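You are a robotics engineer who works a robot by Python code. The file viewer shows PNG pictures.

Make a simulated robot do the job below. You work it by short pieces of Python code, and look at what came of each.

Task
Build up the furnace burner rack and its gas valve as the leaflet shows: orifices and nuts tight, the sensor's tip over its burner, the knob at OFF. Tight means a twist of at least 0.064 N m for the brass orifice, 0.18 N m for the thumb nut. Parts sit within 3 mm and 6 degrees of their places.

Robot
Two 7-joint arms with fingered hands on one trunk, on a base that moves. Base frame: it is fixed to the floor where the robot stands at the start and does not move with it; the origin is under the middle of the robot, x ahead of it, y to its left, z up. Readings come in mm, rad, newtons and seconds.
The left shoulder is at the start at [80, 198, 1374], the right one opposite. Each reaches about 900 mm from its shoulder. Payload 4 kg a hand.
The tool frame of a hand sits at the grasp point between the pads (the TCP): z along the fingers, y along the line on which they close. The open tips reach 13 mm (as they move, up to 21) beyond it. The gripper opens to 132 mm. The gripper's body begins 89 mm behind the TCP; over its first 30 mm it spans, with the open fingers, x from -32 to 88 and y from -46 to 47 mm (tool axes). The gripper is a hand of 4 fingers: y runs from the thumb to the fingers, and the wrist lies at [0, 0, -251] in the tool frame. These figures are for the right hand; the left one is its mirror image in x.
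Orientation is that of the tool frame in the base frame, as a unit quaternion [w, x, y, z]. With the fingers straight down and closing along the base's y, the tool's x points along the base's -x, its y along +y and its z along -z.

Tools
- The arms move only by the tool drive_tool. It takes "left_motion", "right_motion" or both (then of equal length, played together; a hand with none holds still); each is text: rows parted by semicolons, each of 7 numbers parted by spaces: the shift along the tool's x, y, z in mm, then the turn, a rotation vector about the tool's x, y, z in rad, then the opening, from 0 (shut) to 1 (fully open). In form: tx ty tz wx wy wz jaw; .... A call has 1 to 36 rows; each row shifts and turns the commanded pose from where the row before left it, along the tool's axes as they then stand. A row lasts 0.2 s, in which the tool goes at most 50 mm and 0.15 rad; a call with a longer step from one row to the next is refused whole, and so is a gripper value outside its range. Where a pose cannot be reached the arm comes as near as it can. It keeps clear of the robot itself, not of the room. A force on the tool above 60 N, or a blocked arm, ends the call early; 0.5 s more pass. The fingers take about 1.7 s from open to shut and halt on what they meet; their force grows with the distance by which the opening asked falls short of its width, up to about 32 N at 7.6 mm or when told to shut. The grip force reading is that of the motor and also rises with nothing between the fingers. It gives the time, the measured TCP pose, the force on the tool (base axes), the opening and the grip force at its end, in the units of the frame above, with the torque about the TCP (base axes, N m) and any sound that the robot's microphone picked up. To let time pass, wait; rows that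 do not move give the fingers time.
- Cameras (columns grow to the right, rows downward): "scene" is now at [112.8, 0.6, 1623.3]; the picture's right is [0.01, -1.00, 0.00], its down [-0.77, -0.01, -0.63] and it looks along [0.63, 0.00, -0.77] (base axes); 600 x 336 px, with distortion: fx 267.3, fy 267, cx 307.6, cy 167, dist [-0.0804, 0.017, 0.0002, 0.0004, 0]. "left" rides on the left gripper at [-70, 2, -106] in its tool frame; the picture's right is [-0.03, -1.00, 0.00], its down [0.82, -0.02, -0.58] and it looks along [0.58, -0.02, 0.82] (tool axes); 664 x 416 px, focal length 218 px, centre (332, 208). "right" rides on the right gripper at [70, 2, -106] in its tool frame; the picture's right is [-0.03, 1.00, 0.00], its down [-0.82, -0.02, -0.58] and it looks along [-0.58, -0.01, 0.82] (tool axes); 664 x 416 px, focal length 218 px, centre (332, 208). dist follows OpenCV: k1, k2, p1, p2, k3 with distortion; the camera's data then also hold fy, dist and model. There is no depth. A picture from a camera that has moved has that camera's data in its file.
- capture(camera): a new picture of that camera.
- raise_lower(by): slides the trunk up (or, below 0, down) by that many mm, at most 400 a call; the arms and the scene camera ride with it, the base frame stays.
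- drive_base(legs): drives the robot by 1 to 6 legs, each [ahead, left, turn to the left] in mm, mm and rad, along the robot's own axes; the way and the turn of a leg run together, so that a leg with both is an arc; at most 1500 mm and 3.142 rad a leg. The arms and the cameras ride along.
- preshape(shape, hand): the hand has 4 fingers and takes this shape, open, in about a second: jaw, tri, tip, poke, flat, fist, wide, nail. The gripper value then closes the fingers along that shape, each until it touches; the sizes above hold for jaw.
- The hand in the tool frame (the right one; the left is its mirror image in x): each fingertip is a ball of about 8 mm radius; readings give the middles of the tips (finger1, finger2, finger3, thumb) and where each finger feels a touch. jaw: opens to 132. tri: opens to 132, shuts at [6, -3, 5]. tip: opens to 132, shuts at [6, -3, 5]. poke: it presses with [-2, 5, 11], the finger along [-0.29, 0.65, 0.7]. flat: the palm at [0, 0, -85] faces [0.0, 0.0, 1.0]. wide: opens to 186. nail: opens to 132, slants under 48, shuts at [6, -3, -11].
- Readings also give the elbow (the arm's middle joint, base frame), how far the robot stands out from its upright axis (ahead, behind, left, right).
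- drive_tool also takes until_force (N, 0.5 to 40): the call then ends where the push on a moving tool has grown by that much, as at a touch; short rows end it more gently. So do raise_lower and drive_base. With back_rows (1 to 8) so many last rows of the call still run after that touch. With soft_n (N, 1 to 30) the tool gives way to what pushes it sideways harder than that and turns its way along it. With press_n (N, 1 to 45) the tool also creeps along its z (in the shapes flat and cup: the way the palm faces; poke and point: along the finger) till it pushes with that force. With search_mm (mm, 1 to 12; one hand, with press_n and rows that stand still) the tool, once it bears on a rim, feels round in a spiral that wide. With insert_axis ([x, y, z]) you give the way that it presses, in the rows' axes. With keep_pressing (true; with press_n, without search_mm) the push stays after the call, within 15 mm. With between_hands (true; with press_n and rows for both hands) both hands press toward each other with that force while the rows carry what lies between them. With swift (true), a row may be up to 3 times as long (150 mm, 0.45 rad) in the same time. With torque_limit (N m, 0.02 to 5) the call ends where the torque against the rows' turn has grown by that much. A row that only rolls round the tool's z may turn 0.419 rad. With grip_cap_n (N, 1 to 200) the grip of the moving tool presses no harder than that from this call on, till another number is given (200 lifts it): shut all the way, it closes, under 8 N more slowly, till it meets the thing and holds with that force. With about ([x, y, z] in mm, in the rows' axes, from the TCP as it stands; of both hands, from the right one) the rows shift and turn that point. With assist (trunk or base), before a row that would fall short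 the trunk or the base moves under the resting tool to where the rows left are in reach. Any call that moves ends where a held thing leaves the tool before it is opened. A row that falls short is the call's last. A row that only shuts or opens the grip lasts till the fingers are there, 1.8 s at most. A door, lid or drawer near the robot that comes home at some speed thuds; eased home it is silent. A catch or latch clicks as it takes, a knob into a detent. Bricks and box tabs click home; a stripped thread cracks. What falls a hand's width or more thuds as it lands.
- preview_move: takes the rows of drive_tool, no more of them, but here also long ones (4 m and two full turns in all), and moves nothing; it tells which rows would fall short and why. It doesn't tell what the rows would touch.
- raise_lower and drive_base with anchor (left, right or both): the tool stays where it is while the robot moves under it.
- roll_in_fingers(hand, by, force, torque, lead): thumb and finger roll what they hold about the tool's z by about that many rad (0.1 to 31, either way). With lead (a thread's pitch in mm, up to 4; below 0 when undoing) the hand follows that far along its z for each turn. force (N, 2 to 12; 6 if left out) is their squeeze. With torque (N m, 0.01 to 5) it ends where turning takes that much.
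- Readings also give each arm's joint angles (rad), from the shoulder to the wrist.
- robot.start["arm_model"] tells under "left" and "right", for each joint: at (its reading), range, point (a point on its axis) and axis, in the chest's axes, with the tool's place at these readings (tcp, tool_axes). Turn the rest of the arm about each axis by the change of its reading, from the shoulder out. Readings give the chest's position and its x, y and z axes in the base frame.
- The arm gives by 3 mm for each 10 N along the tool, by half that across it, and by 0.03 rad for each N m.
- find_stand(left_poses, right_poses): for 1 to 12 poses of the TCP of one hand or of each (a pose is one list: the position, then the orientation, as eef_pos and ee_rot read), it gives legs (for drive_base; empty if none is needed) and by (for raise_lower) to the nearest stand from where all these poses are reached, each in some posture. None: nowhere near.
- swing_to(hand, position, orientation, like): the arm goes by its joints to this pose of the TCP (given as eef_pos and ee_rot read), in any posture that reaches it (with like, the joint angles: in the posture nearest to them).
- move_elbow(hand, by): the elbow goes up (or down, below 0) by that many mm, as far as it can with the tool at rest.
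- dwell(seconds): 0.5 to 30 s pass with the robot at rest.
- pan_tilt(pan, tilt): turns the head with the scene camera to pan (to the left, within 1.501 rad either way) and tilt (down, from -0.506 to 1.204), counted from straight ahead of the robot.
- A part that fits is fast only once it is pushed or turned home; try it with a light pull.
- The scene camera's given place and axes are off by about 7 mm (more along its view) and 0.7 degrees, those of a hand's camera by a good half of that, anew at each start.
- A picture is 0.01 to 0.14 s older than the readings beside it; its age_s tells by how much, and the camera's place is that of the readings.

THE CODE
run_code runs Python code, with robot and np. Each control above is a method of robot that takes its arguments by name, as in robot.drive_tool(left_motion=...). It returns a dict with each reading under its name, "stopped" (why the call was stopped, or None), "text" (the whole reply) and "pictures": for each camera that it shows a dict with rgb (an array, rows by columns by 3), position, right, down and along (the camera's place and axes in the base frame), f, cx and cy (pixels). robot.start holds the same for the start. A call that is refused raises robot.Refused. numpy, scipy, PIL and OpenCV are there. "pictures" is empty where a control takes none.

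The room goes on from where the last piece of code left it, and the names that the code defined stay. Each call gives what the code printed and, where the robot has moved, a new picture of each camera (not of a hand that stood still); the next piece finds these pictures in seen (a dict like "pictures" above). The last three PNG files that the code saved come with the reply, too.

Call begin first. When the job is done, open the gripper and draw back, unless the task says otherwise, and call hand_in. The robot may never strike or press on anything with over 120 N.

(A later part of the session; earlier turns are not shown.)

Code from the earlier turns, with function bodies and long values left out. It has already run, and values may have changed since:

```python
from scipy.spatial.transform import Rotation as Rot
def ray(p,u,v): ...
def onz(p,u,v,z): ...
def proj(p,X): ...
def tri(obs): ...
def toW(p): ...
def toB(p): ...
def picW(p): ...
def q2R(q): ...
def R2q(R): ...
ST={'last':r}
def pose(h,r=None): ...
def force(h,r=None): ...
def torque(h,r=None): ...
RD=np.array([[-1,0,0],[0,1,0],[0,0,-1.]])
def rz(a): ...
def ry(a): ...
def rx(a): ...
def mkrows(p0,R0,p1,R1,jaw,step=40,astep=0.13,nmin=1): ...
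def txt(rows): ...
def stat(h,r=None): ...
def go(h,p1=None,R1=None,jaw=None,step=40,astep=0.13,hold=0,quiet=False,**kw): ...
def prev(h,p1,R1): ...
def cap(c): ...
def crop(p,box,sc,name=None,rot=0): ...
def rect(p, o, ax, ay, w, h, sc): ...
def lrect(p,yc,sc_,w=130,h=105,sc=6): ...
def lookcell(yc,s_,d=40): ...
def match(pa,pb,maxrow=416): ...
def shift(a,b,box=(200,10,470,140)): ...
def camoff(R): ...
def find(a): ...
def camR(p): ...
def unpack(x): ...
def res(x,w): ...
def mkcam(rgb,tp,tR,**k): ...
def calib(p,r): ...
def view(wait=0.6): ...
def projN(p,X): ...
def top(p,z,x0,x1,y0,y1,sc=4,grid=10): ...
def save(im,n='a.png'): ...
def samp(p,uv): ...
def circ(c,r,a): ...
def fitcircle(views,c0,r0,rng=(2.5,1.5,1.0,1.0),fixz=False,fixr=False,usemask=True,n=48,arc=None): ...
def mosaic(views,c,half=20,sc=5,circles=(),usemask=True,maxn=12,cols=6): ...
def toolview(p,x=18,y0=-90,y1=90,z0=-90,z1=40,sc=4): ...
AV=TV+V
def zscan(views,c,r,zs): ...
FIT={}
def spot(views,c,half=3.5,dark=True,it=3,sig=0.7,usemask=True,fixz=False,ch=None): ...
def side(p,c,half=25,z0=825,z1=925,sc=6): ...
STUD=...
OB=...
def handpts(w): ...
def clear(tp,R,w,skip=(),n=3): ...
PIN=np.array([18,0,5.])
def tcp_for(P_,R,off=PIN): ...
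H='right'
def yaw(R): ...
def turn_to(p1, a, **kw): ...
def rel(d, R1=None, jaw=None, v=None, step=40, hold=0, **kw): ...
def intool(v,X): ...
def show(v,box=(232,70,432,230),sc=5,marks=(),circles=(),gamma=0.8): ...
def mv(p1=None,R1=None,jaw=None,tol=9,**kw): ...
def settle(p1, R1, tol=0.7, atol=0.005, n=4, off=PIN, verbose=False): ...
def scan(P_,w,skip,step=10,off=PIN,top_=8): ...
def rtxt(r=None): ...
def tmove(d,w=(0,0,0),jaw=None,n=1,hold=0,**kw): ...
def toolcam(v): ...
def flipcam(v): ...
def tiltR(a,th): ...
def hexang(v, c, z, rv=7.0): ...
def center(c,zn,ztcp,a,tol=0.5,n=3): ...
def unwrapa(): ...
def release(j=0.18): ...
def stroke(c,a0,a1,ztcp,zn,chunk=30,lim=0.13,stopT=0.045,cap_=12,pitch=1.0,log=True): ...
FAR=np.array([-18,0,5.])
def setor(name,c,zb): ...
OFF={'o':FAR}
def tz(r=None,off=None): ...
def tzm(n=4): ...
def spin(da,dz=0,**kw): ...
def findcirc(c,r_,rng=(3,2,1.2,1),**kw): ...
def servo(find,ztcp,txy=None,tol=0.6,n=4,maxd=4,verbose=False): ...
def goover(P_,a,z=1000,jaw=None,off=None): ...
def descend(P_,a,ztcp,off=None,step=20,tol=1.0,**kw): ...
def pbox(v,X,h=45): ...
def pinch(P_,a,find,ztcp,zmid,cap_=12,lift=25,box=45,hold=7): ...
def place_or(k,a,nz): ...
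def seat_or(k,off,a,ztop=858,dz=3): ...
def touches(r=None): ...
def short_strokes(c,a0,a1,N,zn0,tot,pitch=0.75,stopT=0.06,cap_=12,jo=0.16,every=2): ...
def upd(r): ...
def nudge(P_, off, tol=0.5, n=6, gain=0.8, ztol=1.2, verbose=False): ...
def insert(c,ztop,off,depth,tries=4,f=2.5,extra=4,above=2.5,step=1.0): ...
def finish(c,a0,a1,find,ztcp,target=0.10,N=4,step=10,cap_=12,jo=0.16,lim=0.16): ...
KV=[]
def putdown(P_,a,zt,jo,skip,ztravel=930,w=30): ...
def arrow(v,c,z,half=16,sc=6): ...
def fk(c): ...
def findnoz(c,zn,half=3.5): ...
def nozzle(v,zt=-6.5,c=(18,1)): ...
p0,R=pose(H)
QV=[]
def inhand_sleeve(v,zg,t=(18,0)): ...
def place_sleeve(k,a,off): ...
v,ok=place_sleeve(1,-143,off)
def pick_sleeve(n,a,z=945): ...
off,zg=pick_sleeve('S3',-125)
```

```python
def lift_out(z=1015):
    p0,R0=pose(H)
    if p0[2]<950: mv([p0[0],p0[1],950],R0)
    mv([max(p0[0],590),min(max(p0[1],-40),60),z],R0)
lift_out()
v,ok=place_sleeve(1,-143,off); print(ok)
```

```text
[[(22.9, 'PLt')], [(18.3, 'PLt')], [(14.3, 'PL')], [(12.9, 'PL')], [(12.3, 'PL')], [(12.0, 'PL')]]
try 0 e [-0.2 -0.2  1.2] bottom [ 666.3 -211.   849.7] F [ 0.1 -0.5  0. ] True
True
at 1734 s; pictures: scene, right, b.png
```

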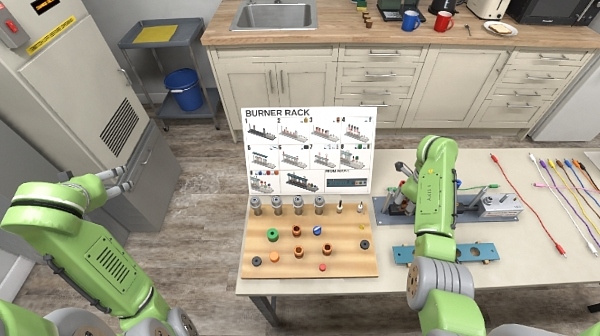

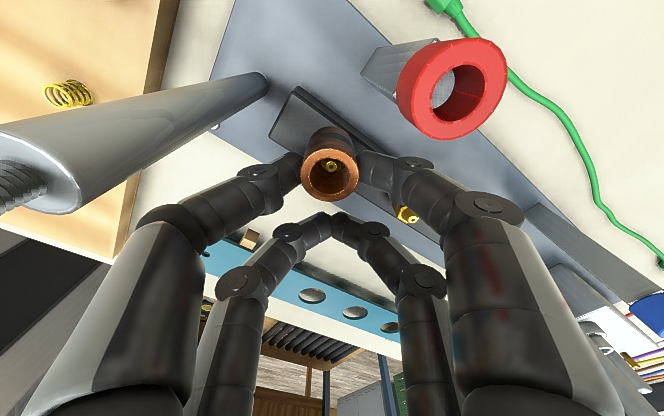

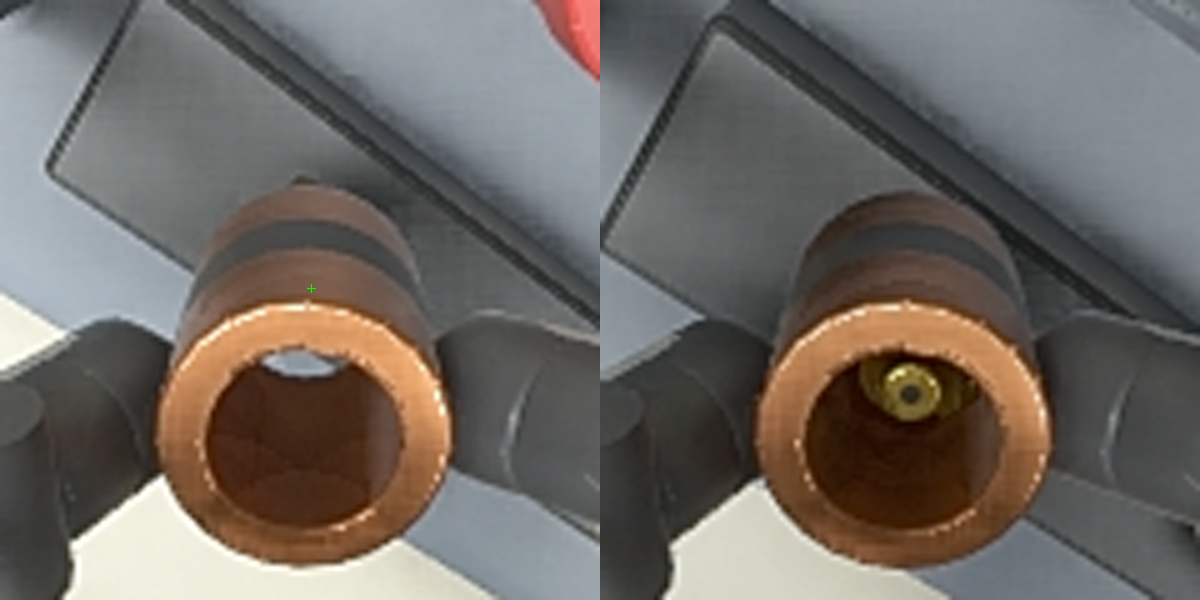

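```python
def letgo(off,jo,press=4,up=(40,1010)):
    tmove([0,0,0],hold=6,press_n=press); v=view(); print('pressed',(v['tp']+v['tR']@off).round(1),ST['last']['right_mean force'])
    tmove([0,0,-press*0.2]); tmove([0,0,0],jaw=jo,hold=3); v=view(); print('open',touches(),ST['last']['right_mean force'])
    tmove([0,0,-up[0]],n=int(up[0]/8)); v2=view()
    p0,R=pose(H); mv([p0[0],p0[1],up[1]],R); return v,v2
def check_sleeve(k,vs):
    for u in vs: print(fitcircle([u],[*STUD[k][:2],887],8.9,fixr=True,fixz=True,usemask=False))
    OB['sl%d'%k]=(*STUD[k][:2],13,887); save(show(vs[1],pbox(vs[1],[*STUD[k][:2],880],50),6),'c.png')
vs=letgo(off,0.26); check_sleeve(1,vs)
off,zg=pick_sleeve('S2',20); print(off)
lift_out(); v,ok=place_sleeve(4,144,off); print(ok)
if ok: vs=letgo(off,0.26); check_sleeve(4,vs)
```

```text
pressed [ 666.3 -210.7  849. ] [1.04, -1.57, 3.78]
open None [0.0, 0.07, 0.03]
(array([ 667.107, -211.299,  887.   ,    8.9  ]), 0.18, 1)
(array([ 665.949, -210.784,  887.   ,    8.901]), 0.27, 1)
[525.531  33.159 870.478   8.9  ] 0.17 [525.676  33.724 870.478   8.854]
[[(58.3, 'S4')], [(41.7, 'knobf1')], [(27.7, 'knobf1')], [(21.8, 'knobf1')]]
  servo [525.4  33.3 870.5] [ 0.2 -0.2] -1.6
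  servo [525.4  33.6 870.5] [-0.1 -0. ] 0.2
touch None
grip 16.1 [[17.6, 13.1, 4.0], None, None, [16.8, -13.0, 4.2]] [542.177  39.797 869.154]
[[17.7, 13.0, 4.0], None, None, [18.1, -13.8, 4.3]] 15.8
top [-17.8   0.5   1.5   8.9] 0.23 bottom [-18.    0.5 -34.9  13. ] 0.2
[17.95   0.482 34.854]
[[(23.9, 'PRt')], [(18.8, 'PRt')], [(14.8, 'PR')], [(13.2, 'PR')], [(12.5, 'PR')], [(11.3, 'or3t')]]
try 0 e [1.1 0.6 0.1] bottom [ 667.7 -393.5  849.6] F [0.5 0.3 1.8] True
True
pressed [ 667.9 -393.5  849.3] [-0.8, 1.62, 3.42]
open None [-0.1, -0.22, -0.12]
(array([ 668.27 , -393.478,  887.   ,    8.9  ]), 0.2, 1)
(array([ 667.812, -393.489,  887.   ,    8.901]), 0.3, 1)
at 1800 s; pictures: scene, right, a.png, b.png, c.png
```

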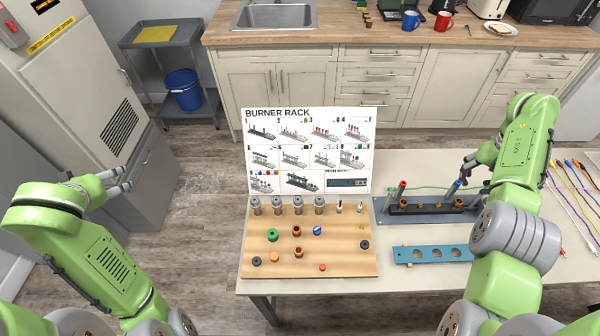

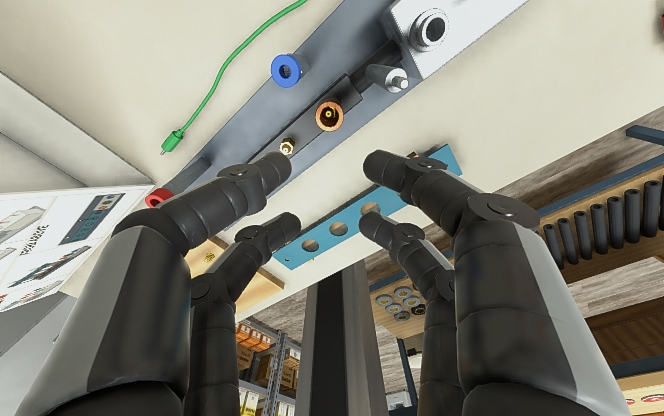

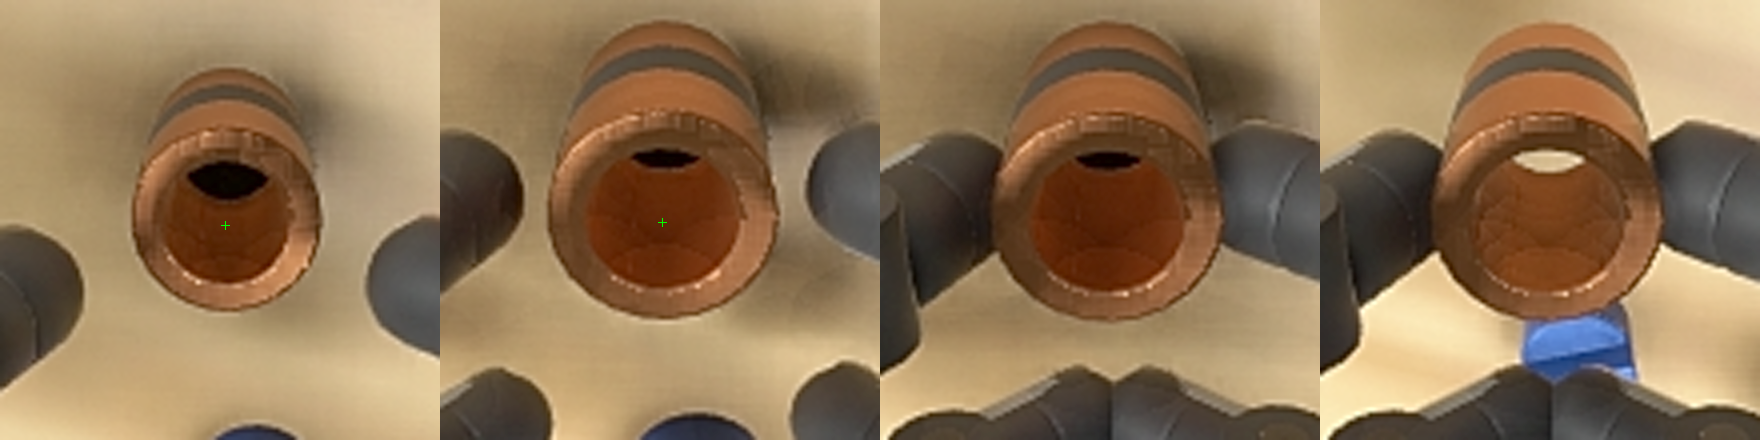

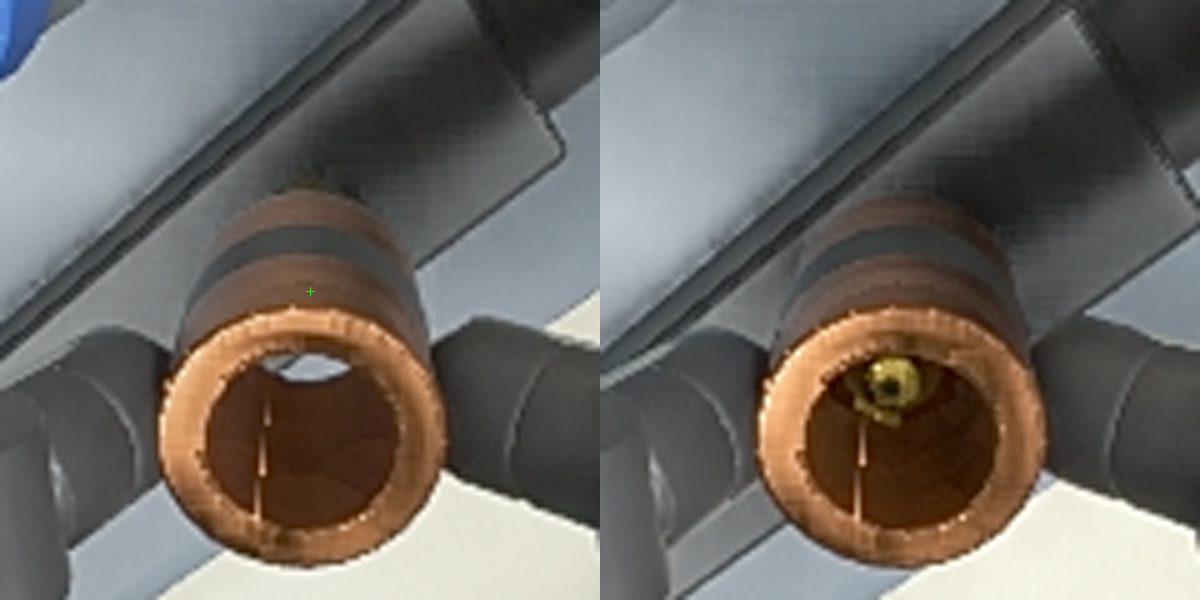

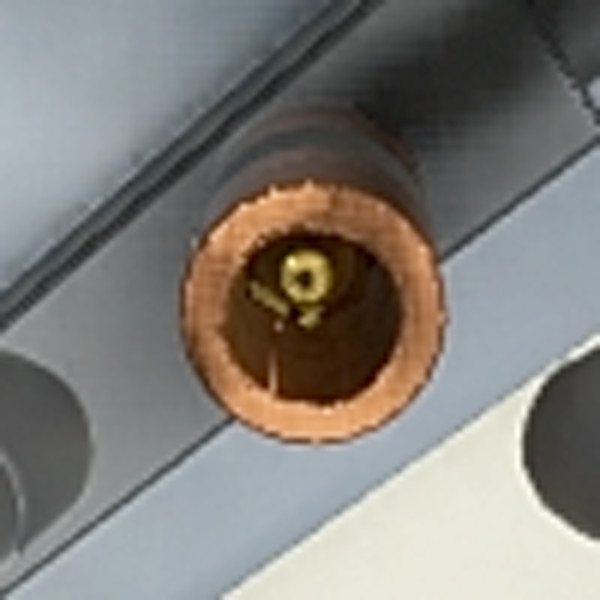

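```python
for k in (2,3): print(k,'near',scan([*STUD[k][:2],880],35,('or%d'%k,'or%dt'%k),5,PIN,8))
for n in('S1','S4'): print(n,'near',scan([*FIT[n][:2],864],35,(n,),10,PIN,8))
off,zg=pick_sleeve('S4',170); print(off)
lift_out(); v,ok=place_sleeve(2,180,off); print(ok)
if ok: vs=letgo(off,0.26); check_sleeve(2,vs)
```

```text
2 near [(-90, (21.0, 'or3')), (-85, (18.8, 'or3')), (-95, (17.7, 'or3')), (-80, (15.7, 'or3')), (-100, (14.7, 'or3')), (-75, (12.9, 'or3')), (-150, (12.8, 'sl1')), (-145, (12.3, 'or3t'))]
3 near [(90, (21.0, 'or2')), (95, (18.8, 'or2')), (85, (17.7, 'or2')), (100, (15.7, 'or2')), (80, (14.7, 'or2')), (150, (13.6, 'sl4')), (105, (12.9, 'or2')), (75, (12.1, 'or2'))]
S1 near [(-170, (14.7, 'knobf1')), (10, (14.1, 'B2')), (0, (14.0, 'knobf1')), (-180, (14.0, 'knobf1')), (-10, (12.1, 'B3t')), (-20, (11.5, 'B2')), (110, (11.1, 'B2t')), (-160, (10.2, 'S4'))]
S4 near [(-130, (28.6, 'S1')), (-140, (24.7, 'red')), (-120, (22.7, 'S1')), (-180, (22.4, 'orange')), (-150, (22.0, 'red')), (-160, (21.9, 'red')), (-170, (21.9, 'orange')), (170, (21.1, 'orange'))]
[516.837 116.284 870.7     8.901] 0.3 [516.92  116.038 870.7     8.901]
[[(62.3, 'orange')], [(45.2, 'orange')], [(30.8, 'orange')], [(21.1, 'orange')]]
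  servo [516.8 115.2 870.7] [-1.3 -0.3] 1.1
  servo [516.3 116.4 870.7] [0.1 0.3] -0.2
touch None
grip 16.0 [[17.7, 11.7, 4.9], None, None, [19.8, -15.0, 3.9]] [498.475 119.902 868.668]
[[17.7, 12.2, 3.9], None, None, [19.2, -14.5, 4.3]] 16.2
top [-17.8   0.4   2.    8.9] 0.33 bottom [-18.   -0.8 -34.4  13. ] 0.26
[17.913 -0.38  34.368]
[[(59.4, 'redS')], [(47.5, 'redS')], [(38.6, 'redS')], [(23.7, 'sl1')], [(10.9, 'sl1')], [(5.3, 'sl1')]]
try 0 e [0.7 1.5 0.5] bottom [ 666.  -272.7  849.6] F [ 0.6 -0.9  0.6] True
True
pressed [ 666.7 -273.4  848.5] [-0.06, -0.58, 3.86]
open None [0.24, -0.07, 0.31]
(array([ 666.489, -271.676,  887.   ,    8.9  ]), 0.19, 1)
(array([ 666.504, -272.852,  887.   ,    8.9  ]), 0.19, 1)
at 1853 s; pictures: scene, right, a.png, b.png, c.png
```

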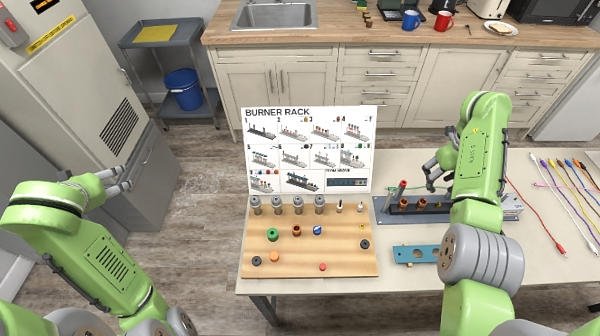

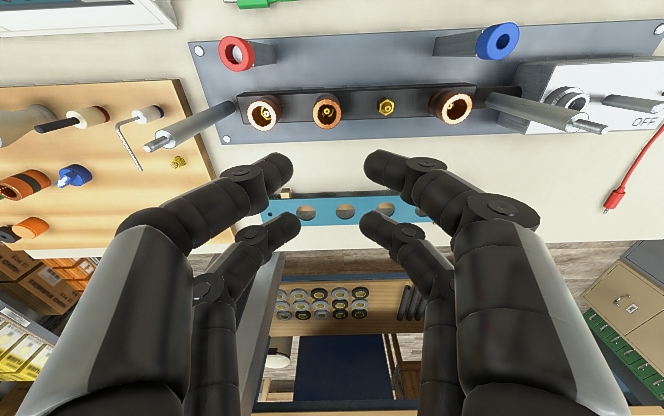

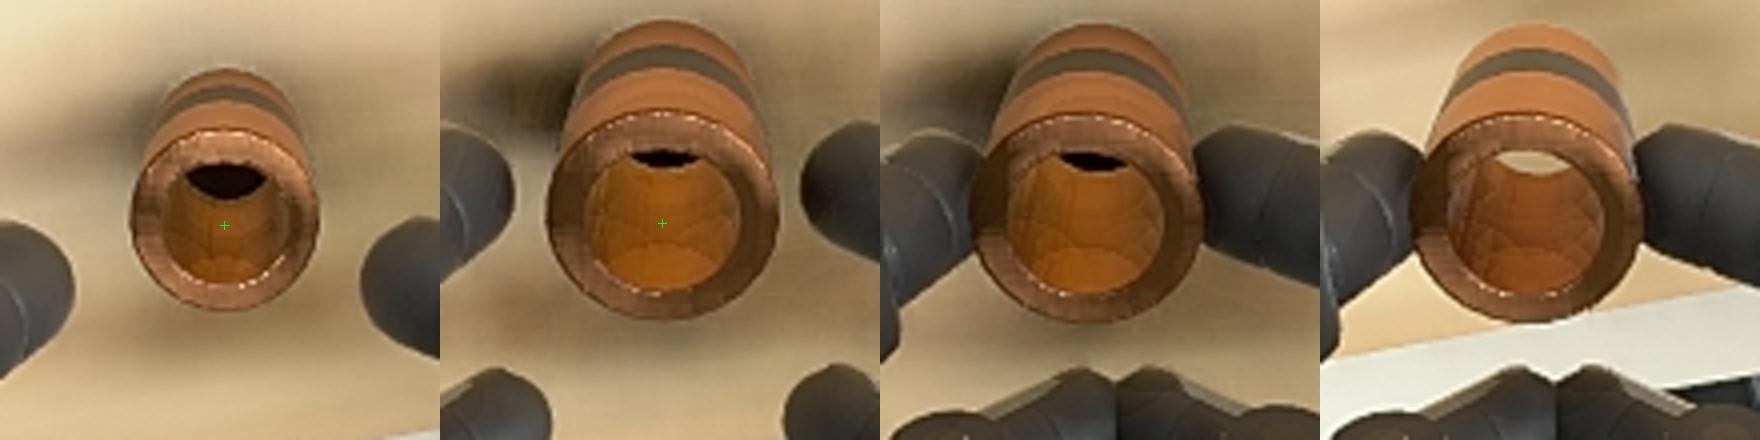

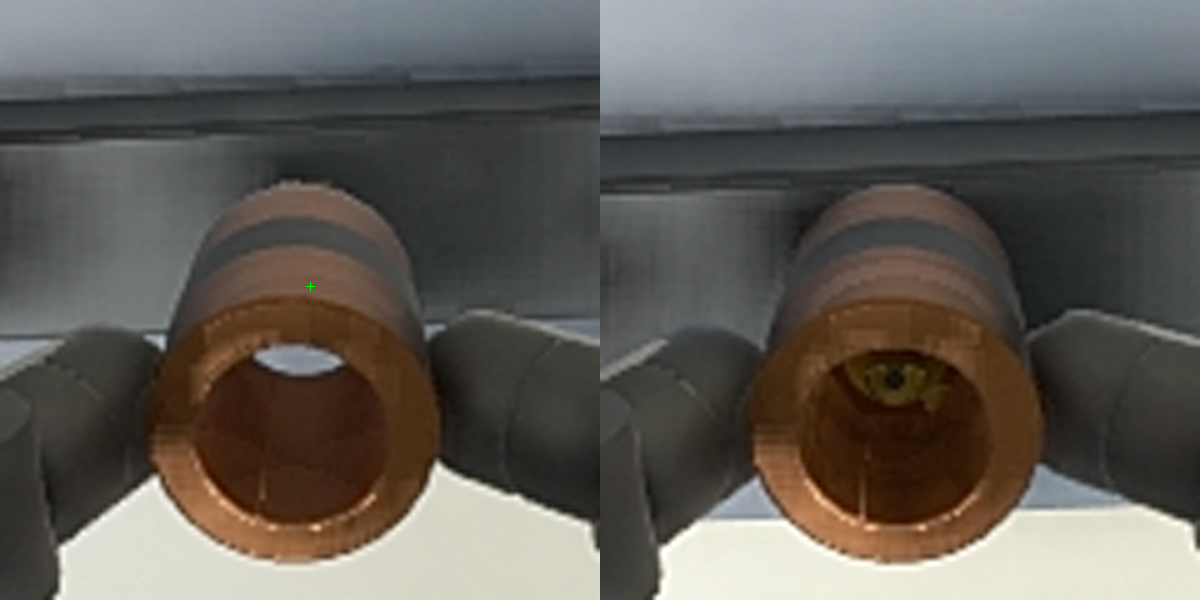

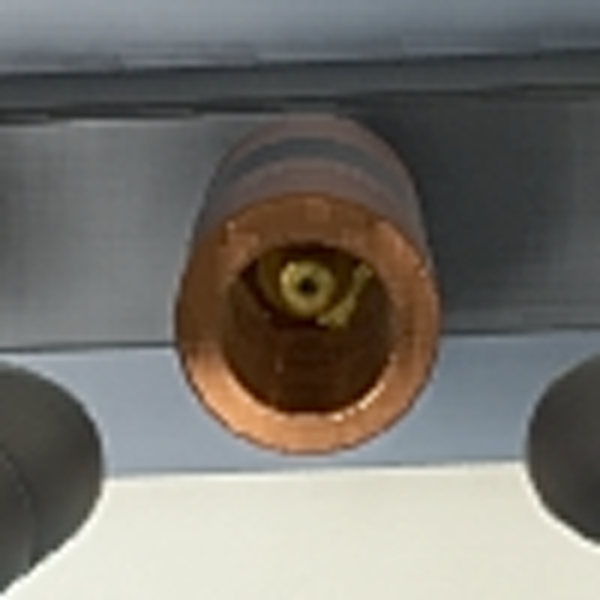

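```python
sc_=scan([*STUD[3][:2],879],35,('or3','or3t'),5,PIN,10); print(sc_)
a3=[a for a,c in sc_ if a>0][0]
off,zg=pick_sleeve('S1',10); print(off)
lift_out(); v,ok=place_sleeve(3,a3,off); print(ok)
if ok: vs=letgo(off,0.26); check_sleeve(3,vs)
```

```text
[(90, (12.9, 'sl2')), (95, (10.5, 'sl2')), (85, (9.2, 'sl2')), (-80, (6.8, 'sl4')), (100, (6.8, 'sl2')), (165, (6.6, 'sl2')), (-165, (6.1, 'sl2')), (-85, (6.1, 'blueS')), (-160, (5.8, 'sl4')), (80, (5.6, 'sl2'))]
[583.299 123.138 870.018   8.9  ] 0.25 [583.958 123.9   870.018   8.852]
[[(19.0, 'B2t')], [(15.9, 'B2')], [(14.1, 'B2')], [(14.1, 'B2')]]
  servo [583.8 123.8 870. ] [-0.3 -0.1] -0.1
touch None
grip 15.9 [[18.4, 12.9, 4.8], None, None, [19.0, -13.5, 4.8]] [601.231 127.12  868.863]
[[18.4, 13.4, 4.9], None, None, [19.1, -13.6, 5.8]] 15.6
top [-17.8   0.4   1.8   8.9] 0.24 bottom [-18.5   0.2 -34.6  13. ] 0.2
[18.248  0.252 34.563]
[[(63.4, 'blueS')], [(52.3, 'blueS')], [(39.3, 'sl2')], [(22.5, 'sl2')], [(12.7, 'sl2')], [(12.6, 'sl2')]]
try 0 e [-0.3 -0.1 -0.9] bottom [ 668.1 -330.9  849.7] F [ 0.2 -0.4  1.3] True
True
pressed [ 668.1 -330.4  849.1] [0.32, -1.5, 3.17]
open None [-0.11, 0.01, -0.04]
(array([ 668.126, -332.602,  887.   ,    8.9  ]), 0.35, 1)
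(array([ 668.565, -331.566,  887.   ,    8.901]), 0.42, 1)
at 1911 s; pictures: scene, right, a.png, b.png, c.png
```

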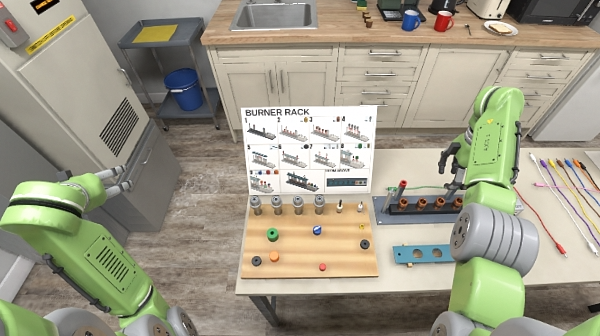

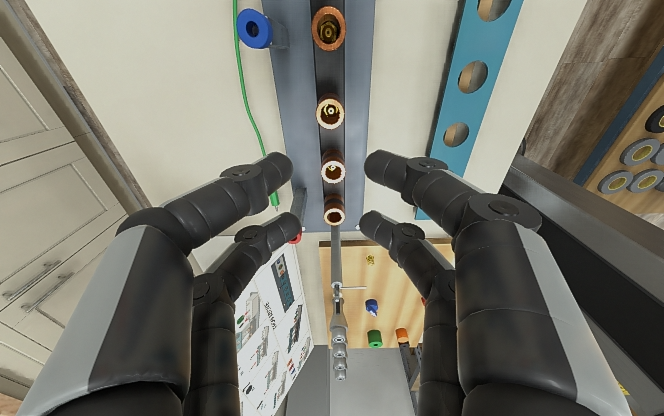

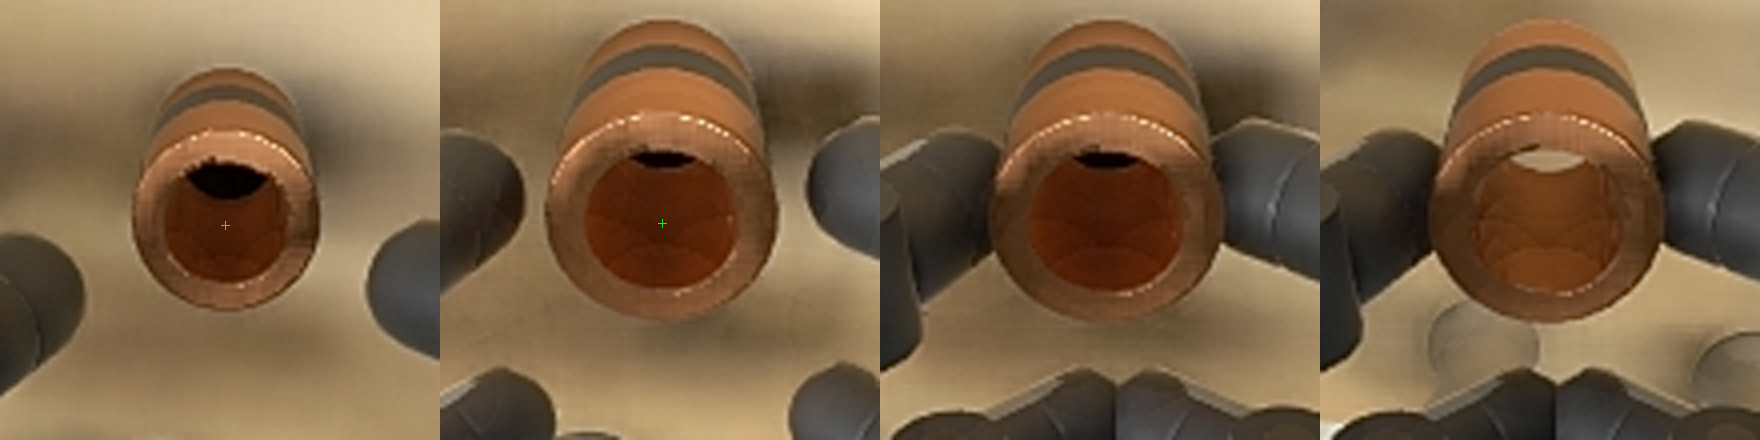

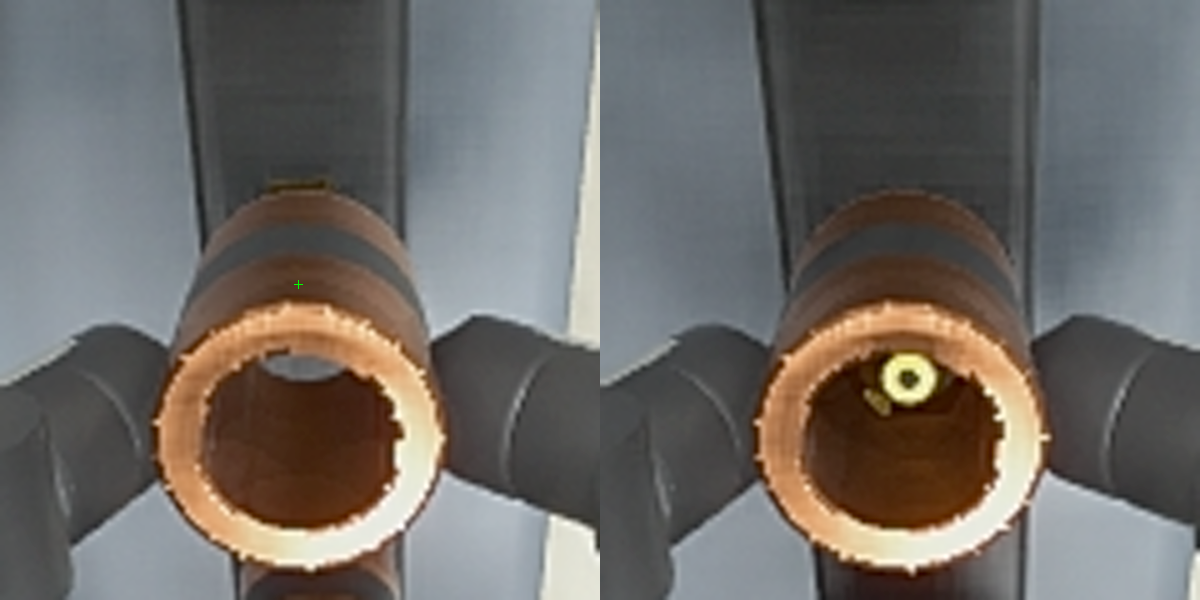

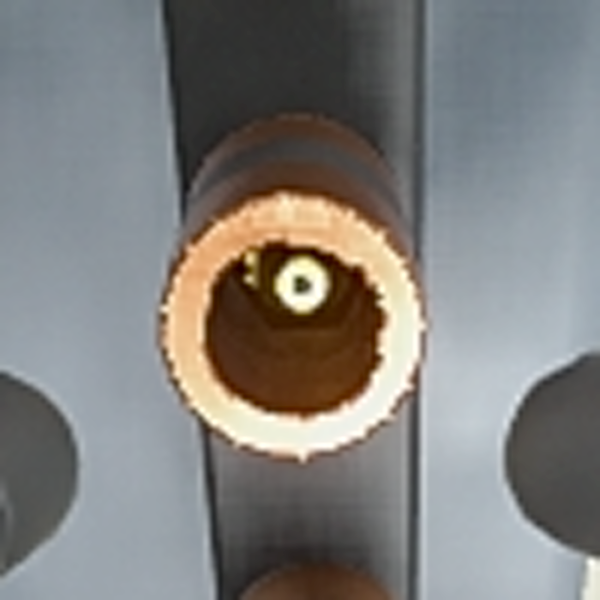

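```python
QV=[]
for p_,a in [([650,-250,990],90),([650,-350,990],90),([630,-310,990],160),([680,-350,990],0),([680,-250,990],0),([660,-290,990],-70)]:
    turn_to(p_,a,jaw=1); QV.append(view())
SL={}
for k in STUD:
    x,e,n_=fitcircle(QV,[*STUD[k][:2],886.5],8.9); SL[k]=x[:3]; print(k,x.round(1),e,n_,(x[:2]-STUD[k][:2]).round(1))
for n,c in [('B1',(660.6,54.0)),('B2',(660.6,120.1)),('B3',(660.2,186.1)),('B4',(659.6,252.3))]:
    x,e,k=fitcircle(KV+AV,[*c,912.4],4.4,rng=(1.5,1,1)); FIT[n]=x; print(n,x.round(1),e,k, scan([*c,902],37,(n,n+'t'),10,PIN,5))
    OB[n]=(*x[:2],18,891); OB[n+'t']=(*x[:2],14,913)
for k in STUD: print(k,scan([*STUD[k][:2],954],37,(),10,PIN,8))
```

```text
1 [ 666.2 -211.6  886.9    8.7] 0.29 6 [0.6 0.6]
2 [ 666.1 -272.6  887.     8.9] 0.33 6 [-0.4 -0.3]
3 [ 668.2 -331.4  886.2    9. ] 0.36 6 [0.8 0.8]
4 [ 667.6 -392.7  886.6    8.8] 0.4 5 [-0.4 -0.4]
B1 [661.8  54.3 912.6   4.4] 0.25 19 [(-90, (27.0, 'ignt')), (-80, (22.2, 'ignt')), (-100, (19.9, 'ignt')), (90, (16.2, 'B2')), (-70, (15.7, 'ignt'))]
B2 [661.  120.3 912.3   4.3] 0.3 17 [(90, (16.1, 'B3')), (-90, (15.5, 'B1')), (-80, (10.6, 'B1')), (100, (10.3, 'B3')), (80, (10.0, 'B3'))]
B3 [660.1 186.1 912.5   4.3] 0.31 19 [(90, (16.0, 'B4')), (-90, (15.7, 'B2')), (100, (10.7, 'B4')), (-80, (10.4, 'B2')), (80, (9.9, 'B4'))]
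B4 [659.2 252.3 912.3   4.4] 0.29 14 [(90, (46.1, 'B3')), (100, (42.2, 'B3')), (80, (41.8, 'B3')), (110, (37.9, 'B3')), (70, (37.5, 'B3'))]
1 [(-120, (28.1, 'redS')), (-130, (26.5, 'PL')), (-110, (26.4, 'redS')), (-70, (26.2, 'redS')), (-100, (25.4, 'redS')), (-80, (25.3, 'redS')), (-90, (25.1, 'redS')), (-60, (24.6, 'redS'))]
2 [(-150, (60.2, 'redS')), (-110, (59.4, 'sl3')), (-140, (59.4, 'sl3')), (-120, (59.1, 'sl3')), (-130, (59.1, 'sl3')), (-100, (58.2, 'redS')), (-160, (56.3, 'redS')), (-90, (54.4, 'redS'))]
3 [(150, (60.2, 'sl2')), (110, (59.5, 'sl2')), (140, (59.3, 'sl2')), (130, (59.1, 'sl2')), (120, (59.1, 'sl2')), (100, (57.8, 'blueS')), (160, (57.2, 'blueS')), (90, (54.0, 'blueS'))]
4 [(120, (28.0, 'blueS')), (130, (27.1, 'PR')), (70, (26.6, 'blueS')), (110, (26.4, 'blueS')), (80, (25.6, 'blueS')), (100, (25.5, 'blueS')), (90, (25.2, 'blueS')), (60, (24.3, 'blueS'))]
at 1929 s; pictures: scene, right
```

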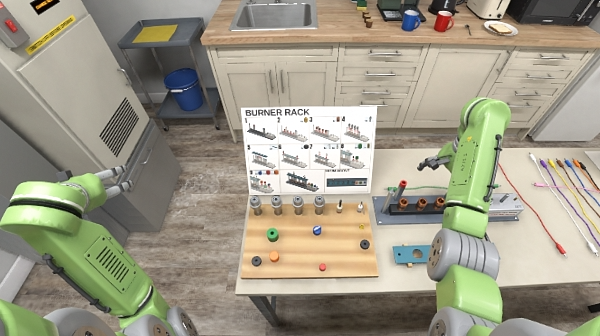

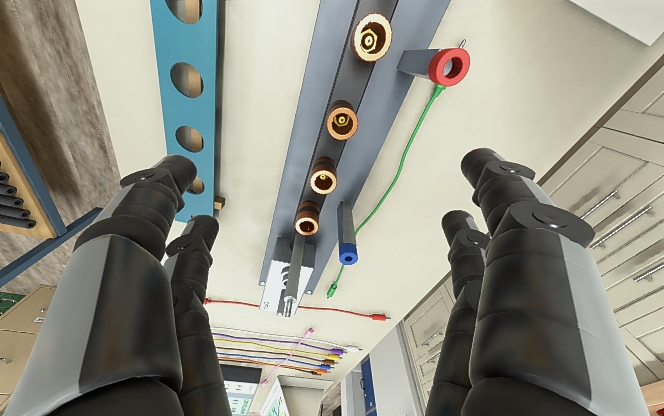

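```python
def findburn(c):
    def f(v):
        x=spot([v],[c[0],c[1],c[2]],4,fixz=True,usemask=False,sig=2.2)[0]
        return fitcircle([v],x,4.4,rng=(1.5,1),fixz=True,fixr=True,usemask=False)[0][:3]
    return f
def pick_burner(n,a=-90):
    c=np.array([*FIT[n][:2],912.4])
    R=goover(c,a,z=1000,jaw=0.28)
    v=descend(c,a,965,step=40); x=findburn(c)(v); print(x,c)
    print([clear(tcp_for([*c[:2],z],R,PIN),R,37,(n,n+'t'),1) for z in (940,920,902)])
    if np.linalg.norm(x[:2]-c[:2])>2.5: raise RuntimeError('not there')
    v,t,zg=pinch(c,a,findburn(c),906.5,938,cap_=22,box=70,lift=36); OB.pop(n); OB.pop(n+'t')
    return v,t,zg
v,t,zg=pick_burner('B1'); print(tzm(3))
Sx=cap('scene'); save(crop(Sx,(280,150,380,250),8),'b.png')
```

```text
[661.082  54.641 912.4  ] [661.81   54.264 912.4  ]
[[(44.3, 'ignt')], [(32.2, 'ignt')], [(28.0, 'ignt')]]
  servo [660.2  54.  912.4] [-0.4 -0.8] 1.6
  servo [660.7  55.9 912.4] [0.5 0.2] -1.8
  servo [662.   55.2 912.4] [0.3 0.1] 0.1
touch None
grip 14.3 [[18.4, 14.8, 6.2], None, None, [18.5, -14.0, 5.1]] [661.82   36.923 907.07 ]
[[18.3, 16.2, 6.9], None, None, [17.1, -14.4, 4.8]] 21.8
(0.007, array([0. , 0.7, 0.6]))
at 1948 s; pictures: scene, right, b.png
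```

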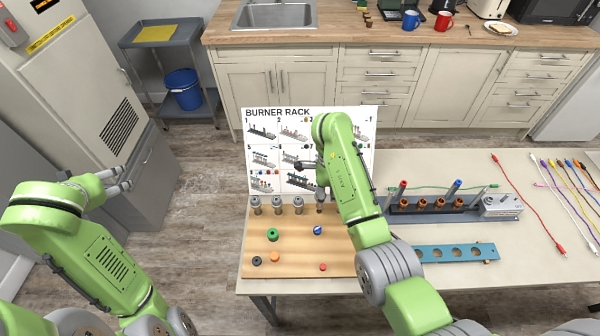

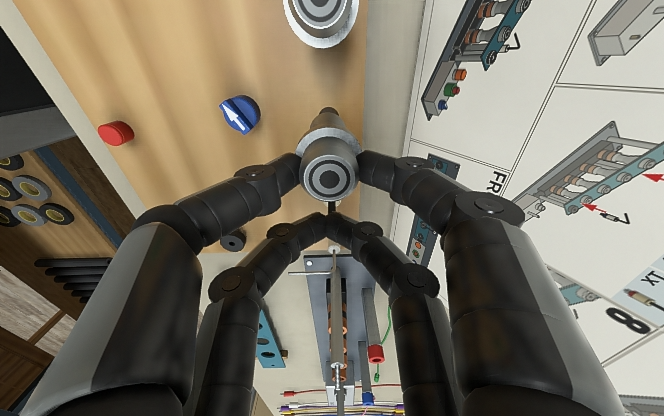

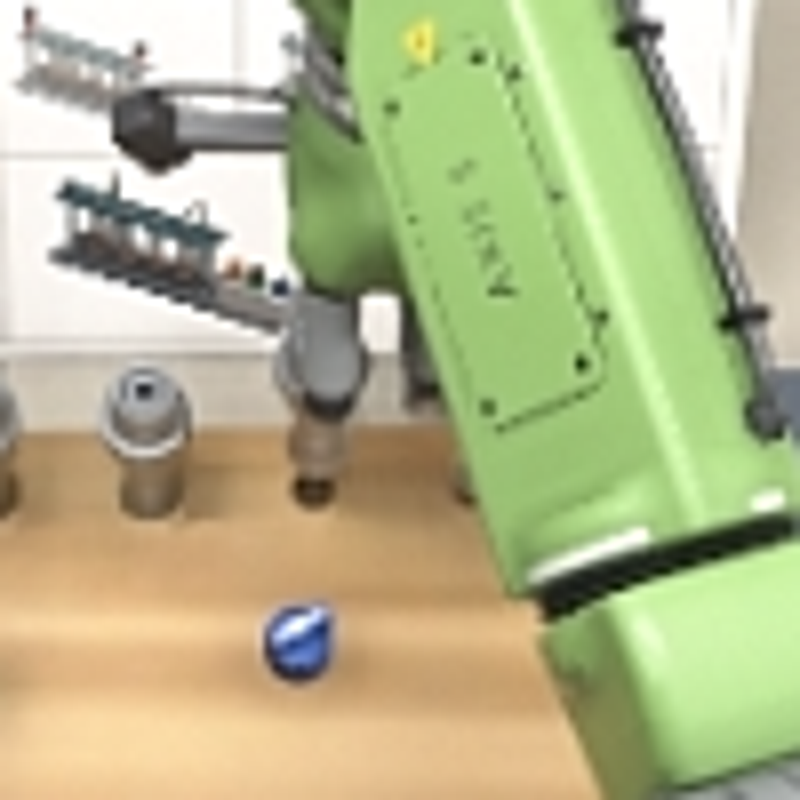

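```python
def inhand_burner(v,zg):
    f=flipcam(v); h=findburn(np.array([-18,0,912.4-zg]))(f)
    b,e,k=fitcircle([f],[h[0],h[1],834.3-zg],13,fixz=True,fixr=True,usemask=False,arc=(118,180),rng=(3,2,1.2,1),n=96)
    print('head',h.round(1),'collar',b.round(1),e)
    save(show(f,(272,95,392,215),7,circles=[b,[*h,4.4]]),'c.png')
    tip=b[:2]+(b[:2]-h[:2])*8/78
    return np.array([-tip[0],tip[1],zg-834.3]),np.array([-h[0],h[1],zg-912.4])
p0,R0=pose(H); mv([p0[0],p0[1],1065],R0)
goover([660,-100],-90,z=1065)
v=view(); offb,offh=inhand_burner(v,zg); print(offb,offh)
robot.pan_tilt(pan=-0.2,tilt=0.8); Sx=cap('scene'); u,w=proj(Sx,v['tp']+[0,18,-40]); save(crop(Sx,(int(u)-40,int(w)-40,int(u)+40,int(w)+40),10),'b.png')
```

```text
head [-18.2   0.8   5.3] collar [-18.6  -1.  -72.8  13. ] 0.19
[18.623 -1.161 72.77 ] [18.19   0.764 -5.33 ]
at 1952 s; pictures: scene, right, c.png, b.png
```

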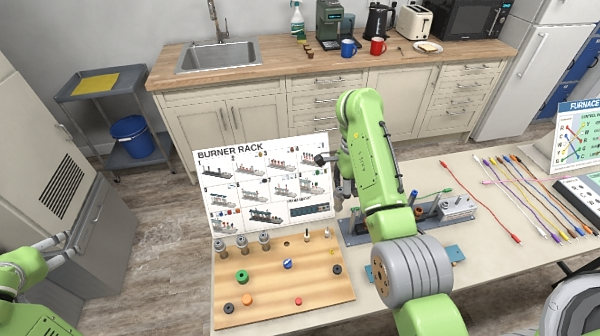

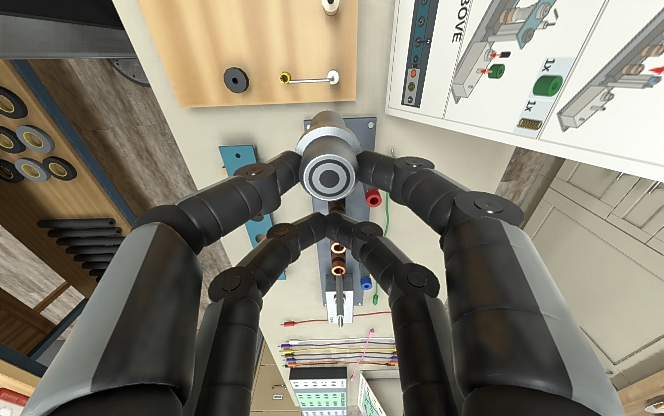

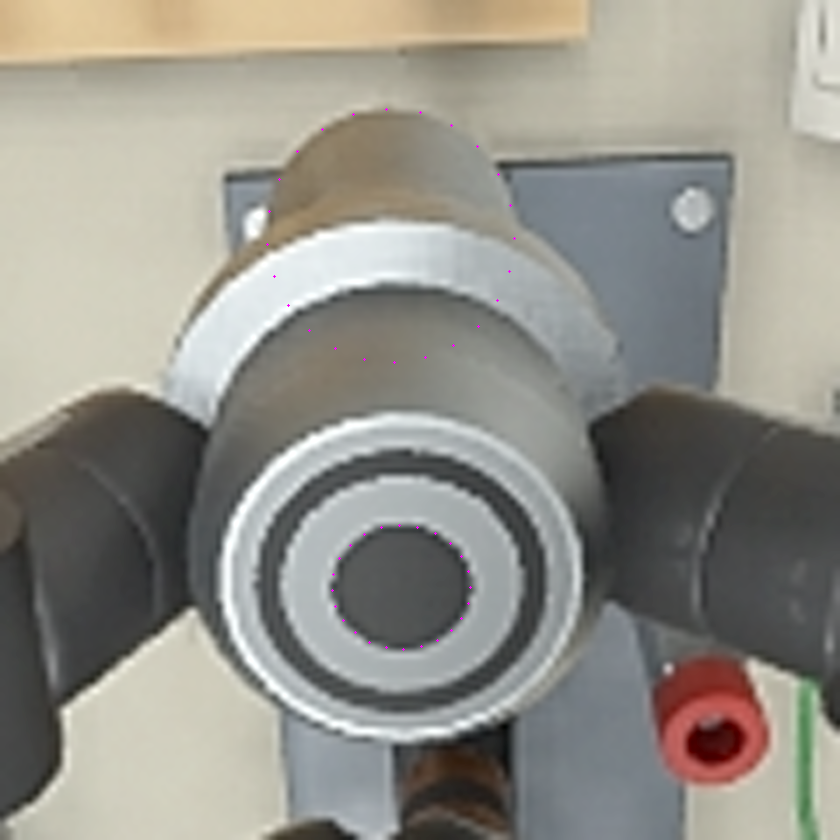

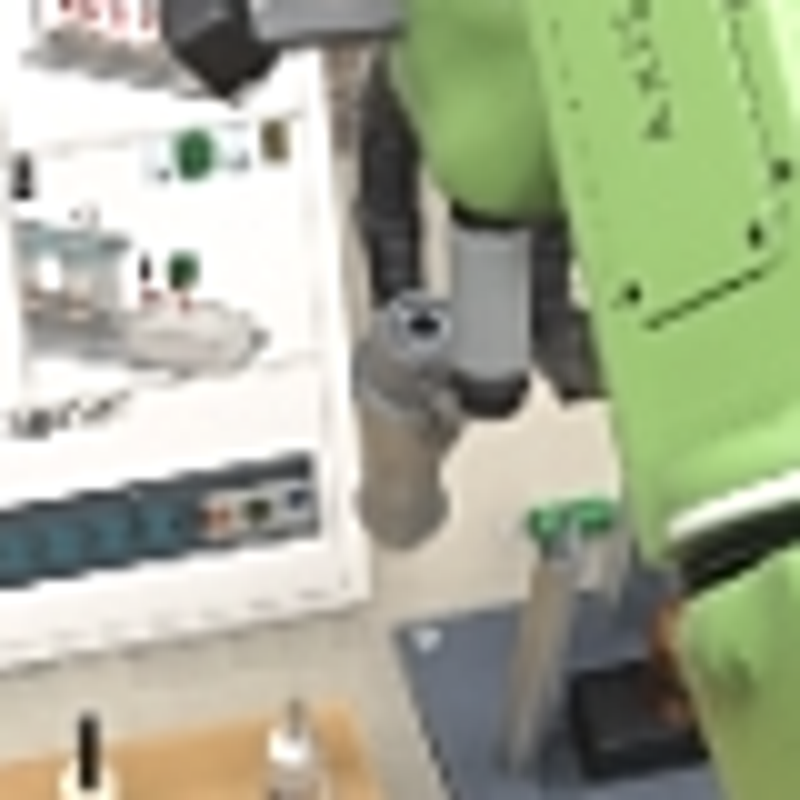

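```python
robot.pan_tilt(pan=0,tilt=0.9)
def corr(axis):
    axis=np.array(axis)/np.linalg.norm(axis); w=np.cross(axis,[0,0,1.]); return Rot.from_rotvec(w).as_matrix()
def descendR(P_,R,off,step=20,tol=1.0,**kw):
    t=np.array(P_,float)-R@off
    v=view(0.5); r=rel(t-v['tp'],R,v=v,step=step,**kw)
    if r['stopped']: stat(H); raise RuntimeError('stopped')
    return settle(t,R,tol=tol,atol=0.008,n=2,off=np.array(off))
def place_burner(k,a,offb,offh):
    goover(SL[k],a,z=1065,off=offb)
    v=view(); offb,offh=inhand_burner(v,offb[2]+834.3)
    R=rz(a)@RD@corr(offb-offh)
    print([clear(np.array([*SL[k][:2],z])-R@offb,R,37,(),1) for z in (940,920,900,887)])
    v=descendR([*SL[k][:2],960],R,offb)
    v=descendR([*SL[k][:2],905],R,offb,step=10,until_force=4)
    im=show(v,(272,85,392,205),5,circles=[[*SL[k],13]])
    v,ok=insert(SL[k],898,offb,11,f=3,step=1.2,above=3,tries=3)
    save(np.hstack([im,show(v,(272,85,392,205),5,circles=[[*SL[k],13]])]),'b.png'); return v,ok,offb
v,ok,offb=place_burner(1,-90,offb,offh); print(ok)
```

```text
head [-17.9   0.8   5.3] collar [-17.1  -0.8 -72.8  13. ] 0.11
[[(60.3, 'PLt')], [(50.5, 'PLt')], [(38.8, 'redS')], [(26.3, 'redS')]]
try 0 e [-1.1 -0.1  0. ] bottom [ 668.4 -212.1  898.4] F [-0.1  0.4 -0.2] True
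try 1 e [-0.   1.1  0.7] bottom [ 666.6 -211.2  886.7] F [ 0.6 -1.2  0.4] True
True
at 1983 s; pictures: scene, right, c.png, b.png
```

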